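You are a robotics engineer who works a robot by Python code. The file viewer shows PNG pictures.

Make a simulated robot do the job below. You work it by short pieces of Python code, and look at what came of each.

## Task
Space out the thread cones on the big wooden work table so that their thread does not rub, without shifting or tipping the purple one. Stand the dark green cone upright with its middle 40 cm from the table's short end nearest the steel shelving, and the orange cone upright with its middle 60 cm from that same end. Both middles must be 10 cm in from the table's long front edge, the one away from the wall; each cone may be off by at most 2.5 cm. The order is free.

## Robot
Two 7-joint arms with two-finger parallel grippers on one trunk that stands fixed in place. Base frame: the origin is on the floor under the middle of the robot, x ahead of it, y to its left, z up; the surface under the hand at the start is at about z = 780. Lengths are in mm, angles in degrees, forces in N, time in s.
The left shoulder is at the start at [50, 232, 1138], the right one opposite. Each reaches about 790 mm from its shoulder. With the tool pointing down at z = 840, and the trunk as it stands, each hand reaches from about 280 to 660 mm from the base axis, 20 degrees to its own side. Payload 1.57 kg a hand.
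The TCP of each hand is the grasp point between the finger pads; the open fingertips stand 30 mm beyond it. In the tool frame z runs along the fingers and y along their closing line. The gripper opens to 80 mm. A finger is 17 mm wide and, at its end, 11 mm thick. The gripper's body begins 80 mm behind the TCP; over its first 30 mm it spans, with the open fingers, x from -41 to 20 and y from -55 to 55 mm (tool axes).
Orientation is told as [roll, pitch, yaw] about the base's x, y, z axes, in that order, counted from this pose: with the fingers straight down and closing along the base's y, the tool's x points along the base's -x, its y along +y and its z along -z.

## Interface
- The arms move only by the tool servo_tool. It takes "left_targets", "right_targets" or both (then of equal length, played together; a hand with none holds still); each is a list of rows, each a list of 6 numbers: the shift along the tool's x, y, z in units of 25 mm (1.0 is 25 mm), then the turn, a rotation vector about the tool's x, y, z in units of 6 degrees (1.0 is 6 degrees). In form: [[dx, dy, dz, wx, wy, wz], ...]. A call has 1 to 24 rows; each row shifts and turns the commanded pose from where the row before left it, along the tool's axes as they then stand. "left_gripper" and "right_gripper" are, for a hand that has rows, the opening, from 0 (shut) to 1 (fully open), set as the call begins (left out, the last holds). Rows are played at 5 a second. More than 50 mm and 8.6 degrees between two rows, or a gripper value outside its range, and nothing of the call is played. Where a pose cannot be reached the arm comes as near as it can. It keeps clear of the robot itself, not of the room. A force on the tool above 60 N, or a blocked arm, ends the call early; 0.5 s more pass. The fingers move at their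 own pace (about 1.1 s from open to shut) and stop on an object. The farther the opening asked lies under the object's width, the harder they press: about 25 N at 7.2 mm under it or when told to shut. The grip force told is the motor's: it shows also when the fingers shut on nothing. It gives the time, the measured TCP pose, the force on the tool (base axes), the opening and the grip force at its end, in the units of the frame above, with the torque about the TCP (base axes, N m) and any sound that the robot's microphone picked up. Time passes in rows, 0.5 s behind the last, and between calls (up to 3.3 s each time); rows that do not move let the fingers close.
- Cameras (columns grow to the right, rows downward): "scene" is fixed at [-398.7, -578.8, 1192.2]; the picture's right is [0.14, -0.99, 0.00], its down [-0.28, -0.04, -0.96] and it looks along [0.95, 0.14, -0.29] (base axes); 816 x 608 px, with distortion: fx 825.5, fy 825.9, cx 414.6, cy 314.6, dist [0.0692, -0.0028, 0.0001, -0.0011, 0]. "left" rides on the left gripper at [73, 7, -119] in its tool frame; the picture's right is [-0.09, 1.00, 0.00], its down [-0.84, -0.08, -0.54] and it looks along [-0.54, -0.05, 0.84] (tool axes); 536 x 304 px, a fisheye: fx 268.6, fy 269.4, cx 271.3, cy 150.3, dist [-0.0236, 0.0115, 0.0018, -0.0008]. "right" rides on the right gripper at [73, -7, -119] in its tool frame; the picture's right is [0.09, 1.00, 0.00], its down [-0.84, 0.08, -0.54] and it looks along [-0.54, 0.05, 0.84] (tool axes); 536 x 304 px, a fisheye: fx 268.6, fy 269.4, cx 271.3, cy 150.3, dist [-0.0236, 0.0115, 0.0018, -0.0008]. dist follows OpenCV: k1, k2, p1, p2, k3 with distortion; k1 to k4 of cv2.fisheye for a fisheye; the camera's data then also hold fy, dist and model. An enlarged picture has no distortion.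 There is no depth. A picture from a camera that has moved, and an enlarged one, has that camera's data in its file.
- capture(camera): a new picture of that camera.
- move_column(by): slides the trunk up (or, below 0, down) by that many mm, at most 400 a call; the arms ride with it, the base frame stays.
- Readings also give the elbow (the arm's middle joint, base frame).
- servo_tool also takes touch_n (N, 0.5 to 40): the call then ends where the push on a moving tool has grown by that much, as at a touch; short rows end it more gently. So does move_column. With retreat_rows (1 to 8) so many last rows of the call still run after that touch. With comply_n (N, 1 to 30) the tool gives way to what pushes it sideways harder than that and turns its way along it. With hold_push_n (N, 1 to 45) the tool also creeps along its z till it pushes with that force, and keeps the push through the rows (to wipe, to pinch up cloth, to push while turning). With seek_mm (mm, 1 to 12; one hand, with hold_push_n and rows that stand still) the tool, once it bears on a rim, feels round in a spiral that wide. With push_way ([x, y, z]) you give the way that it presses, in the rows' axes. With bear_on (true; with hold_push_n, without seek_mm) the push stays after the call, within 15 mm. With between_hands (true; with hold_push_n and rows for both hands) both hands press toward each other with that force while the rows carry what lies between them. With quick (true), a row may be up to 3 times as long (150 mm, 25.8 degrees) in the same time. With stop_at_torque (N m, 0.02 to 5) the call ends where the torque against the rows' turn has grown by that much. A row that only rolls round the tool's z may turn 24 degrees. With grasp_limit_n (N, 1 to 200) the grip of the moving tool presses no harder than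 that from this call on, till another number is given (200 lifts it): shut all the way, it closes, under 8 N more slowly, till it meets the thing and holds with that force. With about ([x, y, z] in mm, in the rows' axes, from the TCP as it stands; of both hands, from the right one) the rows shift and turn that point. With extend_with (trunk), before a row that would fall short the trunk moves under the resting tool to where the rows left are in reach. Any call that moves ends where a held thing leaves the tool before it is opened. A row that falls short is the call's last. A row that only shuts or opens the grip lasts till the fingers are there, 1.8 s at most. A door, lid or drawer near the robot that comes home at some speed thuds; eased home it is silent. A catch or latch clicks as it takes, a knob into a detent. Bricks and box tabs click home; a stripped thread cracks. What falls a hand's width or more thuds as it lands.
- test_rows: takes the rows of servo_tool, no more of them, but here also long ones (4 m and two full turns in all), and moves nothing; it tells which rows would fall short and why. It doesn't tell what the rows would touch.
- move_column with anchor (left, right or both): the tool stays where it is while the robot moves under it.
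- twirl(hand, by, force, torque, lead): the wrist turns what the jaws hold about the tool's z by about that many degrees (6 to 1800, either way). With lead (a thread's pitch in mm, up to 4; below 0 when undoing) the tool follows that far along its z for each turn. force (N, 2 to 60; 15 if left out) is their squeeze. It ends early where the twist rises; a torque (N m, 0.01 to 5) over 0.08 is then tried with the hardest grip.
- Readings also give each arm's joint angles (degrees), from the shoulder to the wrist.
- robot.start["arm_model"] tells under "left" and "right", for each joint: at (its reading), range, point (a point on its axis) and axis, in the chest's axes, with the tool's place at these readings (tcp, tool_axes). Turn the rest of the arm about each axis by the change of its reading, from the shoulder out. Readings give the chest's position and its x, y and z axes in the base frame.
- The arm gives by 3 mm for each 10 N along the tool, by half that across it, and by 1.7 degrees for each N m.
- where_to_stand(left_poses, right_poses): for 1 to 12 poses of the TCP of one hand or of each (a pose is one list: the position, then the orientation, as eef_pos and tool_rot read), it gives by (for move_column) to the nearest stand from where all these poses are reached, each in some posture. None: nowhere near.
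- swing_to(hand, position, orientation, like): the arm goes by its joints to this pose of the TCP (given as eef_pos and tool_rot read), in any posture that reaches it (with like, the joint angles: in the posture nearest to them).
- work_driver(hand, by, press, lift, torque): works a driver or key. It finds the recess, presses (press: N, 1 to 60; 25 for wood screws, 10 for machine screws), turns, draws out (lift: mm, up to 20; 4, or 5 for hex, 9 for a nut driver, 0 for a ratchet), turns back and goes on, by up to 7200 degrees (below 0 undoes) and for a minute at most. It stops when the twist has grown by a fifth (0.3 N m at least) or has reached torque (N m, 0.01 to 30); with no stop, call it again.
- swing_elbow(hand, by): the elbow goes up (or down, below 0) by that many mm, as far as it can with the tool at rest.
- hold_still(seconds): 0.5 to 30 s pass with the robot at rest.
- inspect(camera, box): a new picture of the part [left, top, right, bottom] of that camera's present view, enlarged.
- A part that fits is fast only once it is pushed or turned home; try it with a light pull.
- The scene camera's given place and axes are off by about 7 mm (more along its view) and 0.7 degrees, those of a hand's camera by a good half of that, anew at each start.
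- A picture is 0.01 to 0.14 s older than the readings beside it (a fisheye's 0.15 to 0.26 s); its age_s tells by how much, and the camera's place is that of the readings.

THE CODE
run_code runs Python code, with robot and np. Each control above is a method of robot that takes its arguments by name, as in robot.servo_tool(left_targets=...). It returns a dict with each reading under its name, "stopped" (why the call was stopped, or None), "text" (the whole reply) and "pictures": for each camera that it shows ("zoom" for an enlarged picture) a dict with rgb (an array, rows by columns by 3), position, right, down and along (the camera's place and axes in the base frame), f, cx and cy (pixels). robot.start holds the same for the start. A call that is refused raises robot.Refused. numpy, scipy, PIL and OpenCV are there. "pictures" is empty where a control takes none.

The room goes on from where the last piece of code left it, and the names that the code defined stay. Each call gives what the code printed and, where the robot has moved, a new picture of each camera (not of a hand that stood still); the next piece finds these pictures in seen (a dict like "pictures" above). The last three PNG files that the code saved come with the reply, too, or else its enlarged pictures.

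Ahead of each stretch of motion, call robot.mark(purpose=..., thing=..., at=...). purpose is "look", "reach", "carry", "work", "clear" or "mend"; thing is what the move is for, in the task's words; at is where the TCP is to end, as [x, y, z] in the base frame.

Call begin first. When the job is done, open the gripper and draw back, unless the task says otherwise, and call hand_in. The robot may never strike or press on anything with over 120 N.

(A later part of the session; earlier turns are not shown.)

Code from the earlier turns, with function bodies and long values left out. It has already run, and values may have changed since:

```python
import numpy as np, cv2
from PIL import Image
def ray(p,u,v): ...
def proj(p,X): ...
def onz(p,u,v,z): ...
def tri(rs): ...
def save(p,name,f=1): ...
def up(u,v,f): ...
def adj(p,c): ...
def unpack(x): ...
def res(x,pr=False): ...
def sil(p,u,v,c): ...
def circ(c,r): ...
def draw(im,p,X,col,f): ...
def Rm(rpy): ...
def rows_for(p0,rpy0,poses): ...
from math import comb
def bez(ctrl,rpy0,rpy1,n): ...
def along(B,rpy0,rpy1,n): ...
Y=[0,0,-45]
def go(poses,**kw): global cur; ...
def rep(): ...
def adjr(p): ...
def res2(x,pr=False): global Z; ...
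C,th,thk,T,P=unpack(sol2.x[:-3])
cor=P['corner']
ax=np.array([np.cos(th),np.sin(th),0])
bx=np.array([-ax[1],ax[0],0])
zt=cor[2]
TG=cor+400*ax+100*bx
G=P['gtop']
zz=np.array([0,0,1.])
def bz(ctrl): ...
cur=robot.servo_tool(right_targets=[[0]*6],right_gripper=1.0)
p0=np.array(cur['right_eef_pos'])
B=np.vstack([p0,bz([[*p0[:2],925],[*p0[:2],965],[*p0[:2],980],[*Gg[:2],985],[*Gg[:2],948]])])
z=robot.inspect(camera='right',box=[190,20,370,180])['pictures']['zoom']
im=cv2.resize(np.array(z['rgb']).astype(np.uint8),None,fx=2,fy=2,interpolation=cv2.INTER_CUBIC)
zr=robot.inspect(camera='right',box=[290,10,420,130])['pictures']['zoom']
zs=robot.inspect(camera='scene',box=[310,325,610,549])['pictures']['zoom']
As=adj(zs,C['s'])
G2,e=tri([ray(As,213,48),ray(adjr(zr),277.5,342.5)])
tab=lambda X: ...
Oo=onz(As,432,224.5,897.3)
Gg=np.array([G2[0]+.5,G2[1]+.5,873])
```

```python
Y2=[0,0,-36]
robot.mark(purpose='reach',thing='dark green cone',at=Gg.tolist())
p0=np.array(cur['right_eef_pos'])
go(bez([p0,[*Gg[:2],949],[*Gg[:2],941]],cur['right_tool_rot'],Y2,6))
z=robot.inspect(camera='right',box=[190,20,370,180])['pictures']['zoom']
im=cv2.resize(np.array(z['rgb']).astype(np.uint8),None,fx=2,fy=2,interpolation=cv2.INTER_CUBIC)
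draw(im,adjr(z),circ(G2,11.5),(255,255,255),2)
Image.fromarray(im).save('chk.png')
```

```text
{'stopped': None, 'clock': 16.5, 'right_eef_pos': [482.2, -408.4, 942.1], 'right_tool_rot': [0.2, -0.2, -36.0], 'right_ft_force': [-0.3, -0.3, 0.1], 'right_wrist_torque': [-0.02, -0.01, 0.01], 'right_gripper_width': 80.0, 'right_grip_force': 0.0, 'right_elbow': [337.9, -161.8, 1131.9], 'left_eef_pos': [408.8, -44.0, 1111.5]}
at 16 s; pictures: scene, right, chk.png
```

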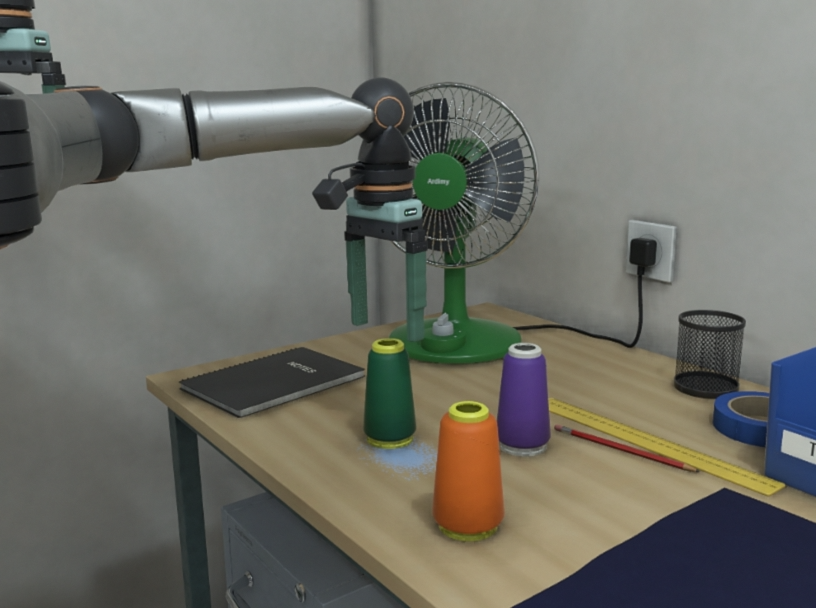

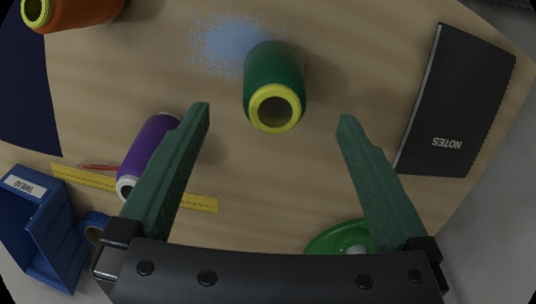

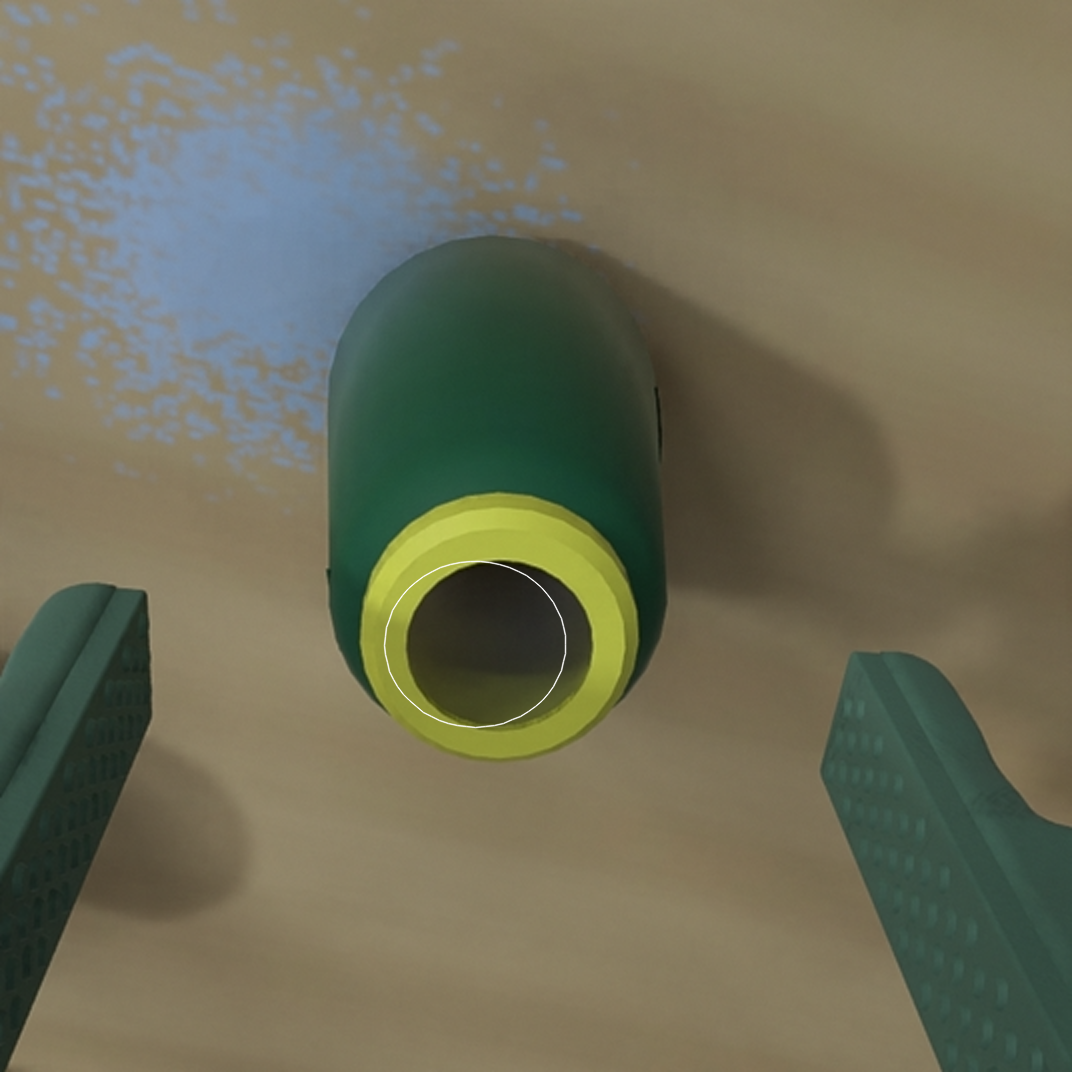

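```python
G3=onz(adjr(z),*up(500,644.5,2),897.8);print(G3)
Gg=np.array([G3[0]-.5,G3[1]-.3,873])
robot.mark(purpose='reach',thing='dark green cone',at=Gg.tolist())
p0=np.array(cur['right_eef_pos'])
go(bez([p0,[Gg[0],Gg[1],920],Gg],cur['right_tool_rot'],Y2,6))
if cur['stopped'] is None and np.linalg.norm(cur['right_ft_force'])<3 and np.linalg.norm(np.array(cur['right_eef_pos'])-Gg)<3.5:
    cur=robot.servo_tool(right_targets=[[0]*6],right_gripper=0.0,grasp_limit_n=20);rep()
print(cur['right_joint angles'])
```

```text
[ 482.23 -406.7   897.8 ]
{'stopped': None, 'clock': 18.1, 'right_eef_pos': [480.8, -405.5, 873.4], 'right_tool_rot': [-0.2, 0.1, -36.1], 'right_ft_force': [0.5, 0.1, 0.2], 'right_wrist_torque': [0.01, 0.0, -0.01], 'right_gripper_width': 80.0, 'right_grip_force': 0.1, 'right_elbow': [336.4, -159.8, 1100.9], 'left_eef_pos': [408.9, -44.0, 1111.5]}
{'stopped': None, 'clock': 19.5, 'right_eef_pos': [480.7, -405.4, 873.4], 'right_tool_rot': [-0.2, 0.1, -36.1], 'right_ft_force': [-0.1, -0.8, -0.2], 'right_wrist_torque': [0.02, 0.01, -0.03], 'right_gripper_width': 48.4, 'right_grip_force': 18.3, 'right_elbow': [336.4, -159.8, 1100.9], 'left_eef_pos': [408.9, -44.0, 1111.5]}
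[82.9, -17.7, 90.1, 80.3, 96.0, 86.6, 153.3]
at 20 s; pictures: scene, right
```

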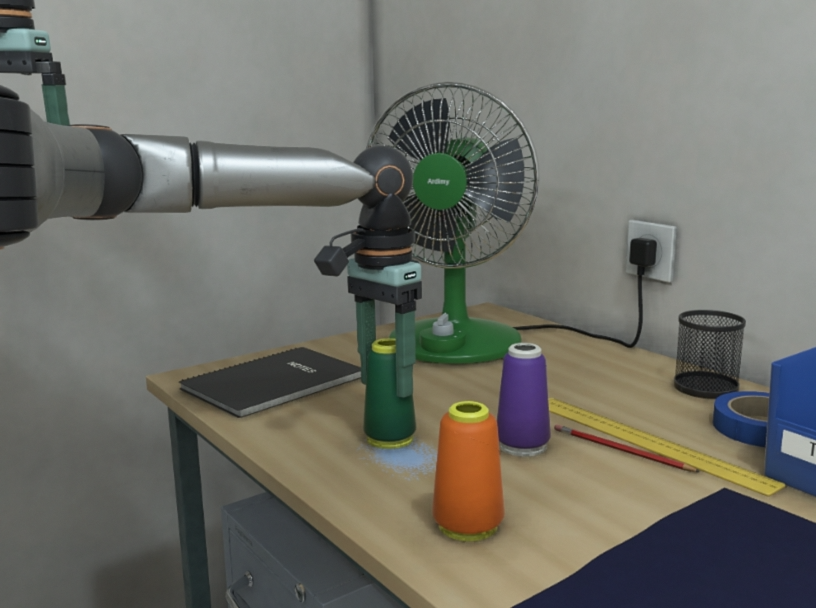

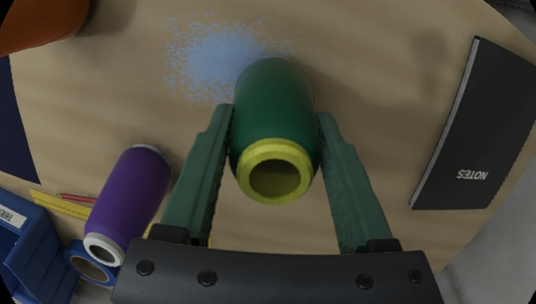

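```python
pg=np.array(cur['right_eef_pos'])
end=np.array([TG[0],TG[1],pg[2]])
poses=bez([pg,pg+25*zz,end+28*zz,end+6*zz],cur['right_tool_rot'],Y2,10)
t=robot.test_rows(right_targets=rows_for(cur['right_eef_pos'],cur['right_tool_rot'],poses+[(end-2*zz,Y2),(end+40*zz,Y2),(end+80*zz,Y2)]));print(t['text'])
if t['text'].startswith('every row'):
    robot.mark(purpose='carry',thing='dark green cone',at=end.tolist())
    go(poses);print(cur['text'])
```

```text
every row is in reach
{'stopped': None, 'clock': 21.8, 'right_eef_pos': [446.7, -374.5, 880.4], 'right_tool_rot': [-0.2, 0.1, -35.9], 'right_ft_force': [-0.8, -0.5, -1.1], 'right_wrist_torque': [0.0, 0.03, 0.0], 'right_gripper_width': 48.4, 'right_grip_force': 18.1, 'right_elbow': [308.1, -130.1, 1037.3], 'left_eef_pos': [408.9, -44.0, 1111.4]}
clock: 21.8
left_eef_pos: [408.9, -44.0, 1111.4]
left_tool_rot: [0.0, 0.0, 0.2]
left_ft_force: [-0.4, 0.1, -0.1]
left_wrist_torque: [0.02, -0.01, 0.01]
left_gripper_width: 80.0
left_grip_force: 0.0
left_joint angles: [106.2, 0.2, -74.8, 73.6, 102.0, -108.7, 77.6]
left_elbow: [329.5, 213.7, 1226.4]
right_eef_pos: [446.7, -374.5, 880.4]
right_tool_rot: [-0.2, 0.1, -35.9]
right_ft_force: [-0.8, -0.5, -1.1]
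right_wrist_torque: [0.0, 0.03, 0.0]
right_gripper_width: 48.4
right_grip_force: 18.1
right_joint angles: [67.1, -23.6, 69.2, 93.9, 110.4, 101.9, 151.6]
right_elbow: [308.1, -130.1, 1037.3]
right joints allow a turn about the tool's z of: [20.0, -330.0]
trunk travel left (down, up): [-306.0, 136.0]
chest position: [-0.6, 1.4, 1137.5]
chest axes: [[1.0, 0.0, -0.0001], [0.0, 1.0, 0.0], [0.0001, 0.0, 1.0]]
at 22 s; pictures: scene, right
```

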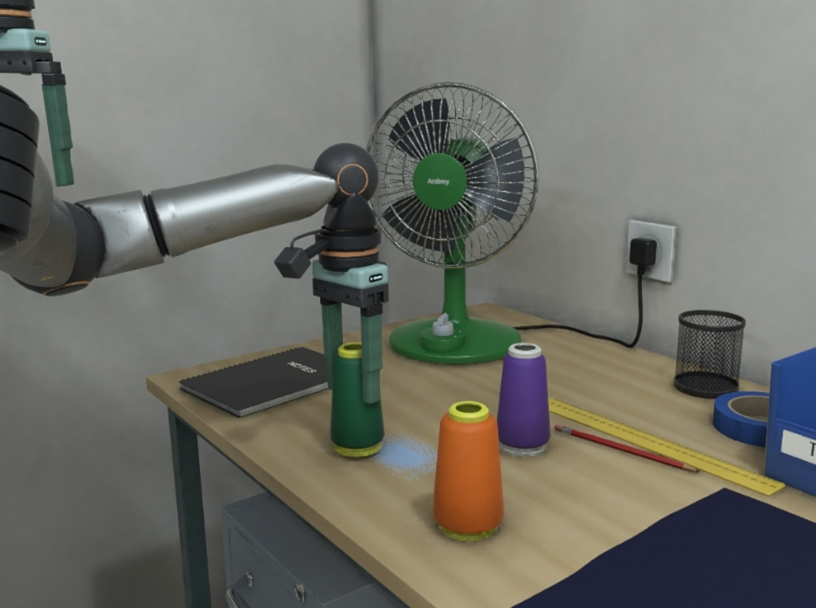

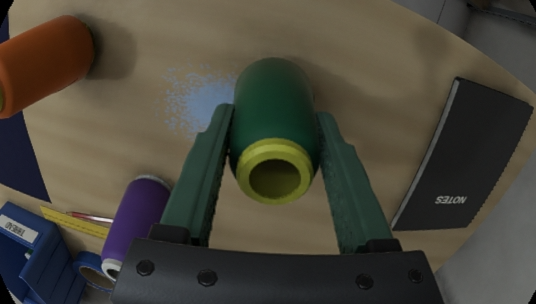

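```python
robot.mark(purpose='carry',thing='dark green cone',at=end.tolist())
cur=robot.servo_tool(right_targets=[[0,0,1.5/25,0,0,0]]*8,touch_n=3);rep();print(cur['right_joint angles'])
p0=np.array(cur['right_eef_pos'])
fin=np.array([400,-430,1000.])
B=np.vstack([p0,bz([[*p0[:2],930],[*p0[:2],975],fin])])
print(robot.test_rows(right_targets=rows_for(p0,cur['right_tool_rot'],along(B,cur['right_tool_rot'],Y2,11)))['text'])
```

```text
{'stopped': "stopped in row 6 (right hand): the force on the tool changed by as much as was asked; the commanded pose now lies on the row's line, as far along as the tool got", 'clock': 23.6, 'right_eef_pos': [445.9, -376.9, 874.4], 'right_tool_rot': [-0.3, 0.1, -35.9], 'right_ft_force': [-1.1, -0.4, 0.0], 'right_wrist_torque': [-0.01, -0.04, 0.0], 'right_gripper_width': 48.4, 'right_grip_force': 19.2, 'right_elbow': [307.6, -129.2, 1033.7], 'left_eef_pos': [408.9, -43.9, 1111.4]}
[66.8, -23.6, 69.6, 93.6, 110.7, 101.2, 151.8]
every row is in reach
at 24 s; pictures: scene, right
```

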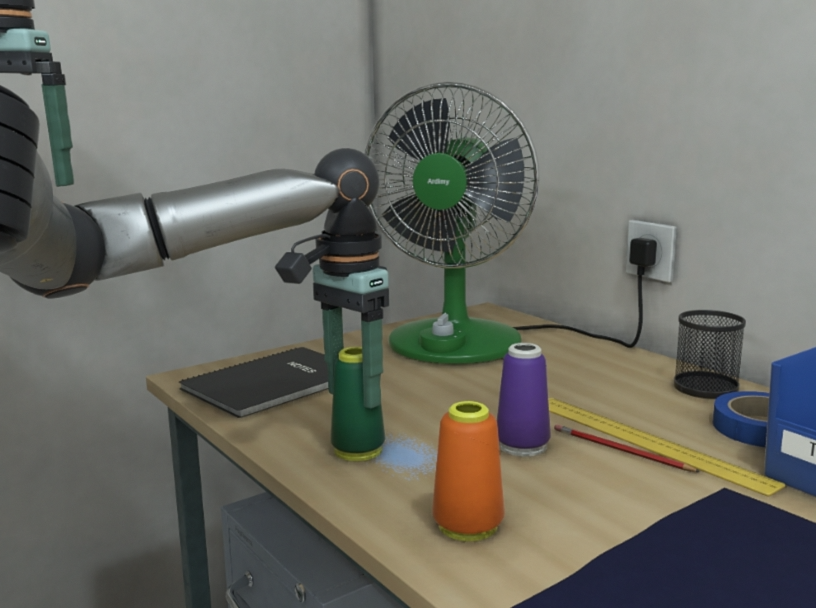

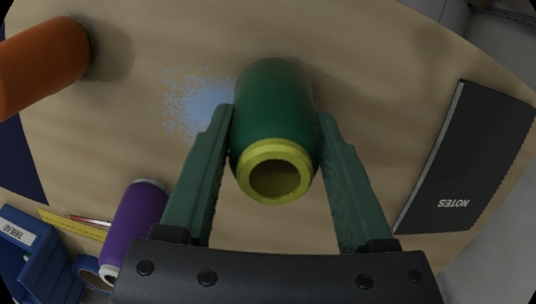

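```python
fin=np.array([435,-435,1015.])
B=np.vstack([p0,bz([[*p0[:2],932],[*p0[:2],975],fin])])
poses=along(B,cur['right_tool_rot'],Y2,12)
t=robot.test_rows(right_targets=rows_for(p0,cur['right_tool_rot'],poses))['text'];print(t)
assert t.startswith('every row')
robot.mark(purpose='clear',thing='dark green cone',at=fin.tolist())
cur=robot.servo_tool(right_targets=[[0]*6],right_gripper=1.0);rep()
assert cur['right_gripper_width']>76
go(poses);print(cur['text'])
zs=robot.inspect(camera='scene',box=[290,325,590,549])['pictures']['zoom']
```

```text
every row is in reach
{'stopped': None, 'clock': 24.3, 'right_eef_pos': [445.9, -377.0, 874.4], 'right_tool_rot': [-0.3, 0.1, -35.9], 'right_ft_force': [0.0, -0.4, 0.3], 'right_wrist_torque': [0.02, 0.02, 0.0], 'right_gripper_width': 80.1, 'right_grip_force': 0.0, 'right_elbow': [307.6, -129.2, 1033.7], 'left_eef_pos': [408.9, -44.0, 1111.5]}
{'stopped': None, 'clock': 27.0, 'right_eef_pos': [433.1, -437.4, 1013.6], 'right_tool_rot': [0.3, 0.3, -36.0], 'right_ft_force': [-1.1, -0.3, 0.0], 'right_wrist_torque': [0.0, 0.02, -0.01], 'right_gripper_width': 80.1, 'right_grip_force': 0.1, 'right_elbow': [342.0, -179.9, 1148.7], 'left_eef_pos': [408.9, -44.0, 1111.8]}
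clock: 27.0
left_eef_pos: [408.9, -44.0, 1111.8]
left_tool_rot: [0.0, 0.0, 0.2]
left_ft_force: [0.3, -0.8, -0.1]
left_wrist_torque: [0.02, -0.01, 0.01]
left_gripper_width: 80.0
left_grip_force: 0.0
left_joint angles: [106.6, 0.3, -75.2, 73.5, 102.4, -108.5, 77.5]
left_elbow: [329.5, 212.8, 1227.0]
right_eef_pos: [433.1, -437.4, 1013.6]
right_tool_rot: [0.3, 0.3, -36.0]
right_ft_force: [-1.1, -0.3, 0.0]
right_wrist_torque: [0.0, 0.02, -0.01]
right_gripper_width: 80.1
right_grip_force: 0.1
right_joint angles: [91.5, -14.2, 75.4, 88.1, 89.0, 105.4, 141.7]
right_elbow: [342.0, -179.9, 1148.7]
right joints allow a turn about the tool's z of: [30.0, -310.0]
trunk travel left (down, up): [-307.0, 136.0]
chest position: [-0.8, 1.3, 1137.0]
chest axes: [[1.0, 0.0, 0.0001], [0.0, 1.0, 0.0001], [-0.0001, -0.0001, 1.0]]
at 27 s; pictures: scene, right, 054_zoom.png
```

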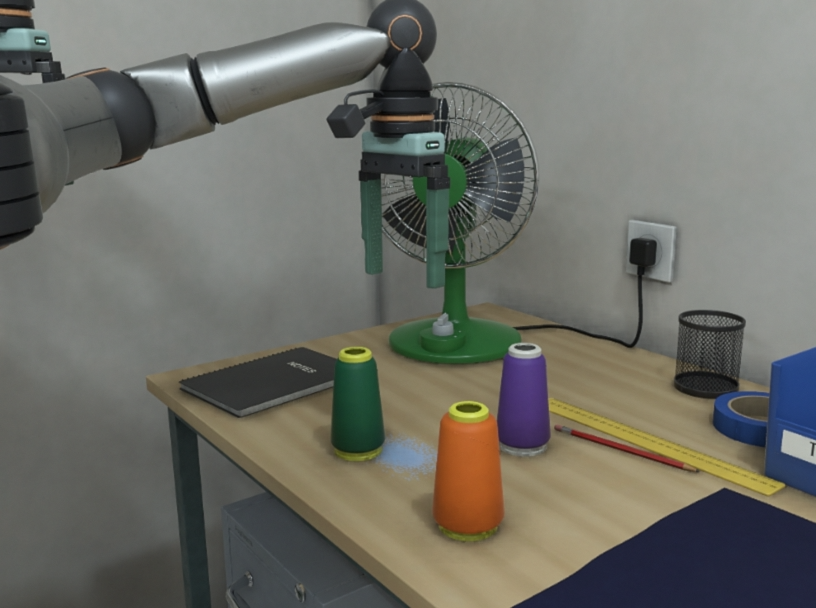

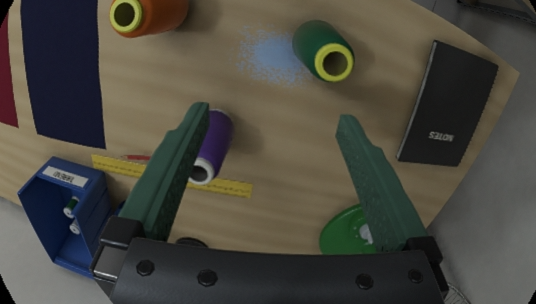

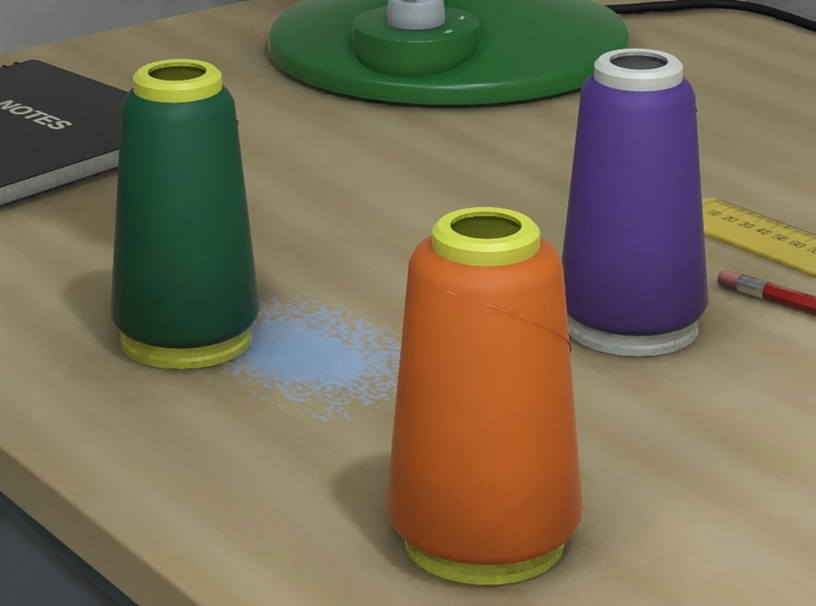

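```python
As=adj(zs,C['s']);Ar=adjr(seen['right'])
for n,a,b in(('green',(177,72),(335,64)),('orange',(486,224.5),(124.5,14.5)),('purple',(638,61),(200,174))):
    X,e=tri([ray(As,*a),ray(Ar,*b)]);print(n,X,e,np.round(tab(X),1))
print('purple at start',P['ptop'])
print('corner seen from right hand',np.round(tab(onz(Ar,520,73,zt)),1),'front edge',np.round(tab(onz(Ar,412,1,zt)),1))
c=robot.capture(camera='scene')['pictures']['scene'];save(c,'final.png')
```

```text
green [ 449.72 -378.79  896.73] [0.7, 0.7] [399.  105.9]
orange [ 301.25 -516.97  897.81] [0.5, 0.5] [601.7  98.8]
purple [ 485.68 -562.79  896.8 ] [0.5, 0.5] [503.5 261.5]
purple at start [ 483.43 -563.02  897.02]
corner seen from right hand [-4.8 -0.3] front edge [284.6   0. ]
at 27 s; pictures: final.png
```

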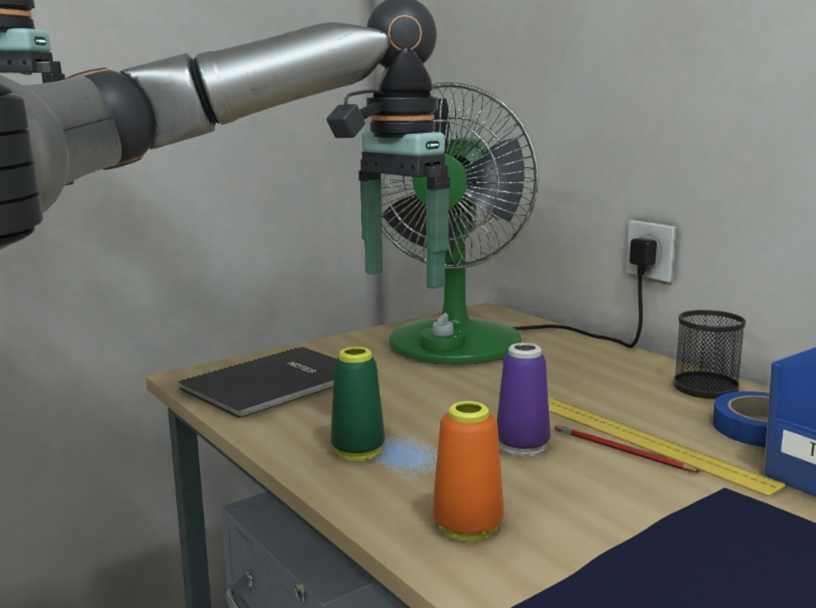

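Request:
hand_in()

```text
Handed in.
```

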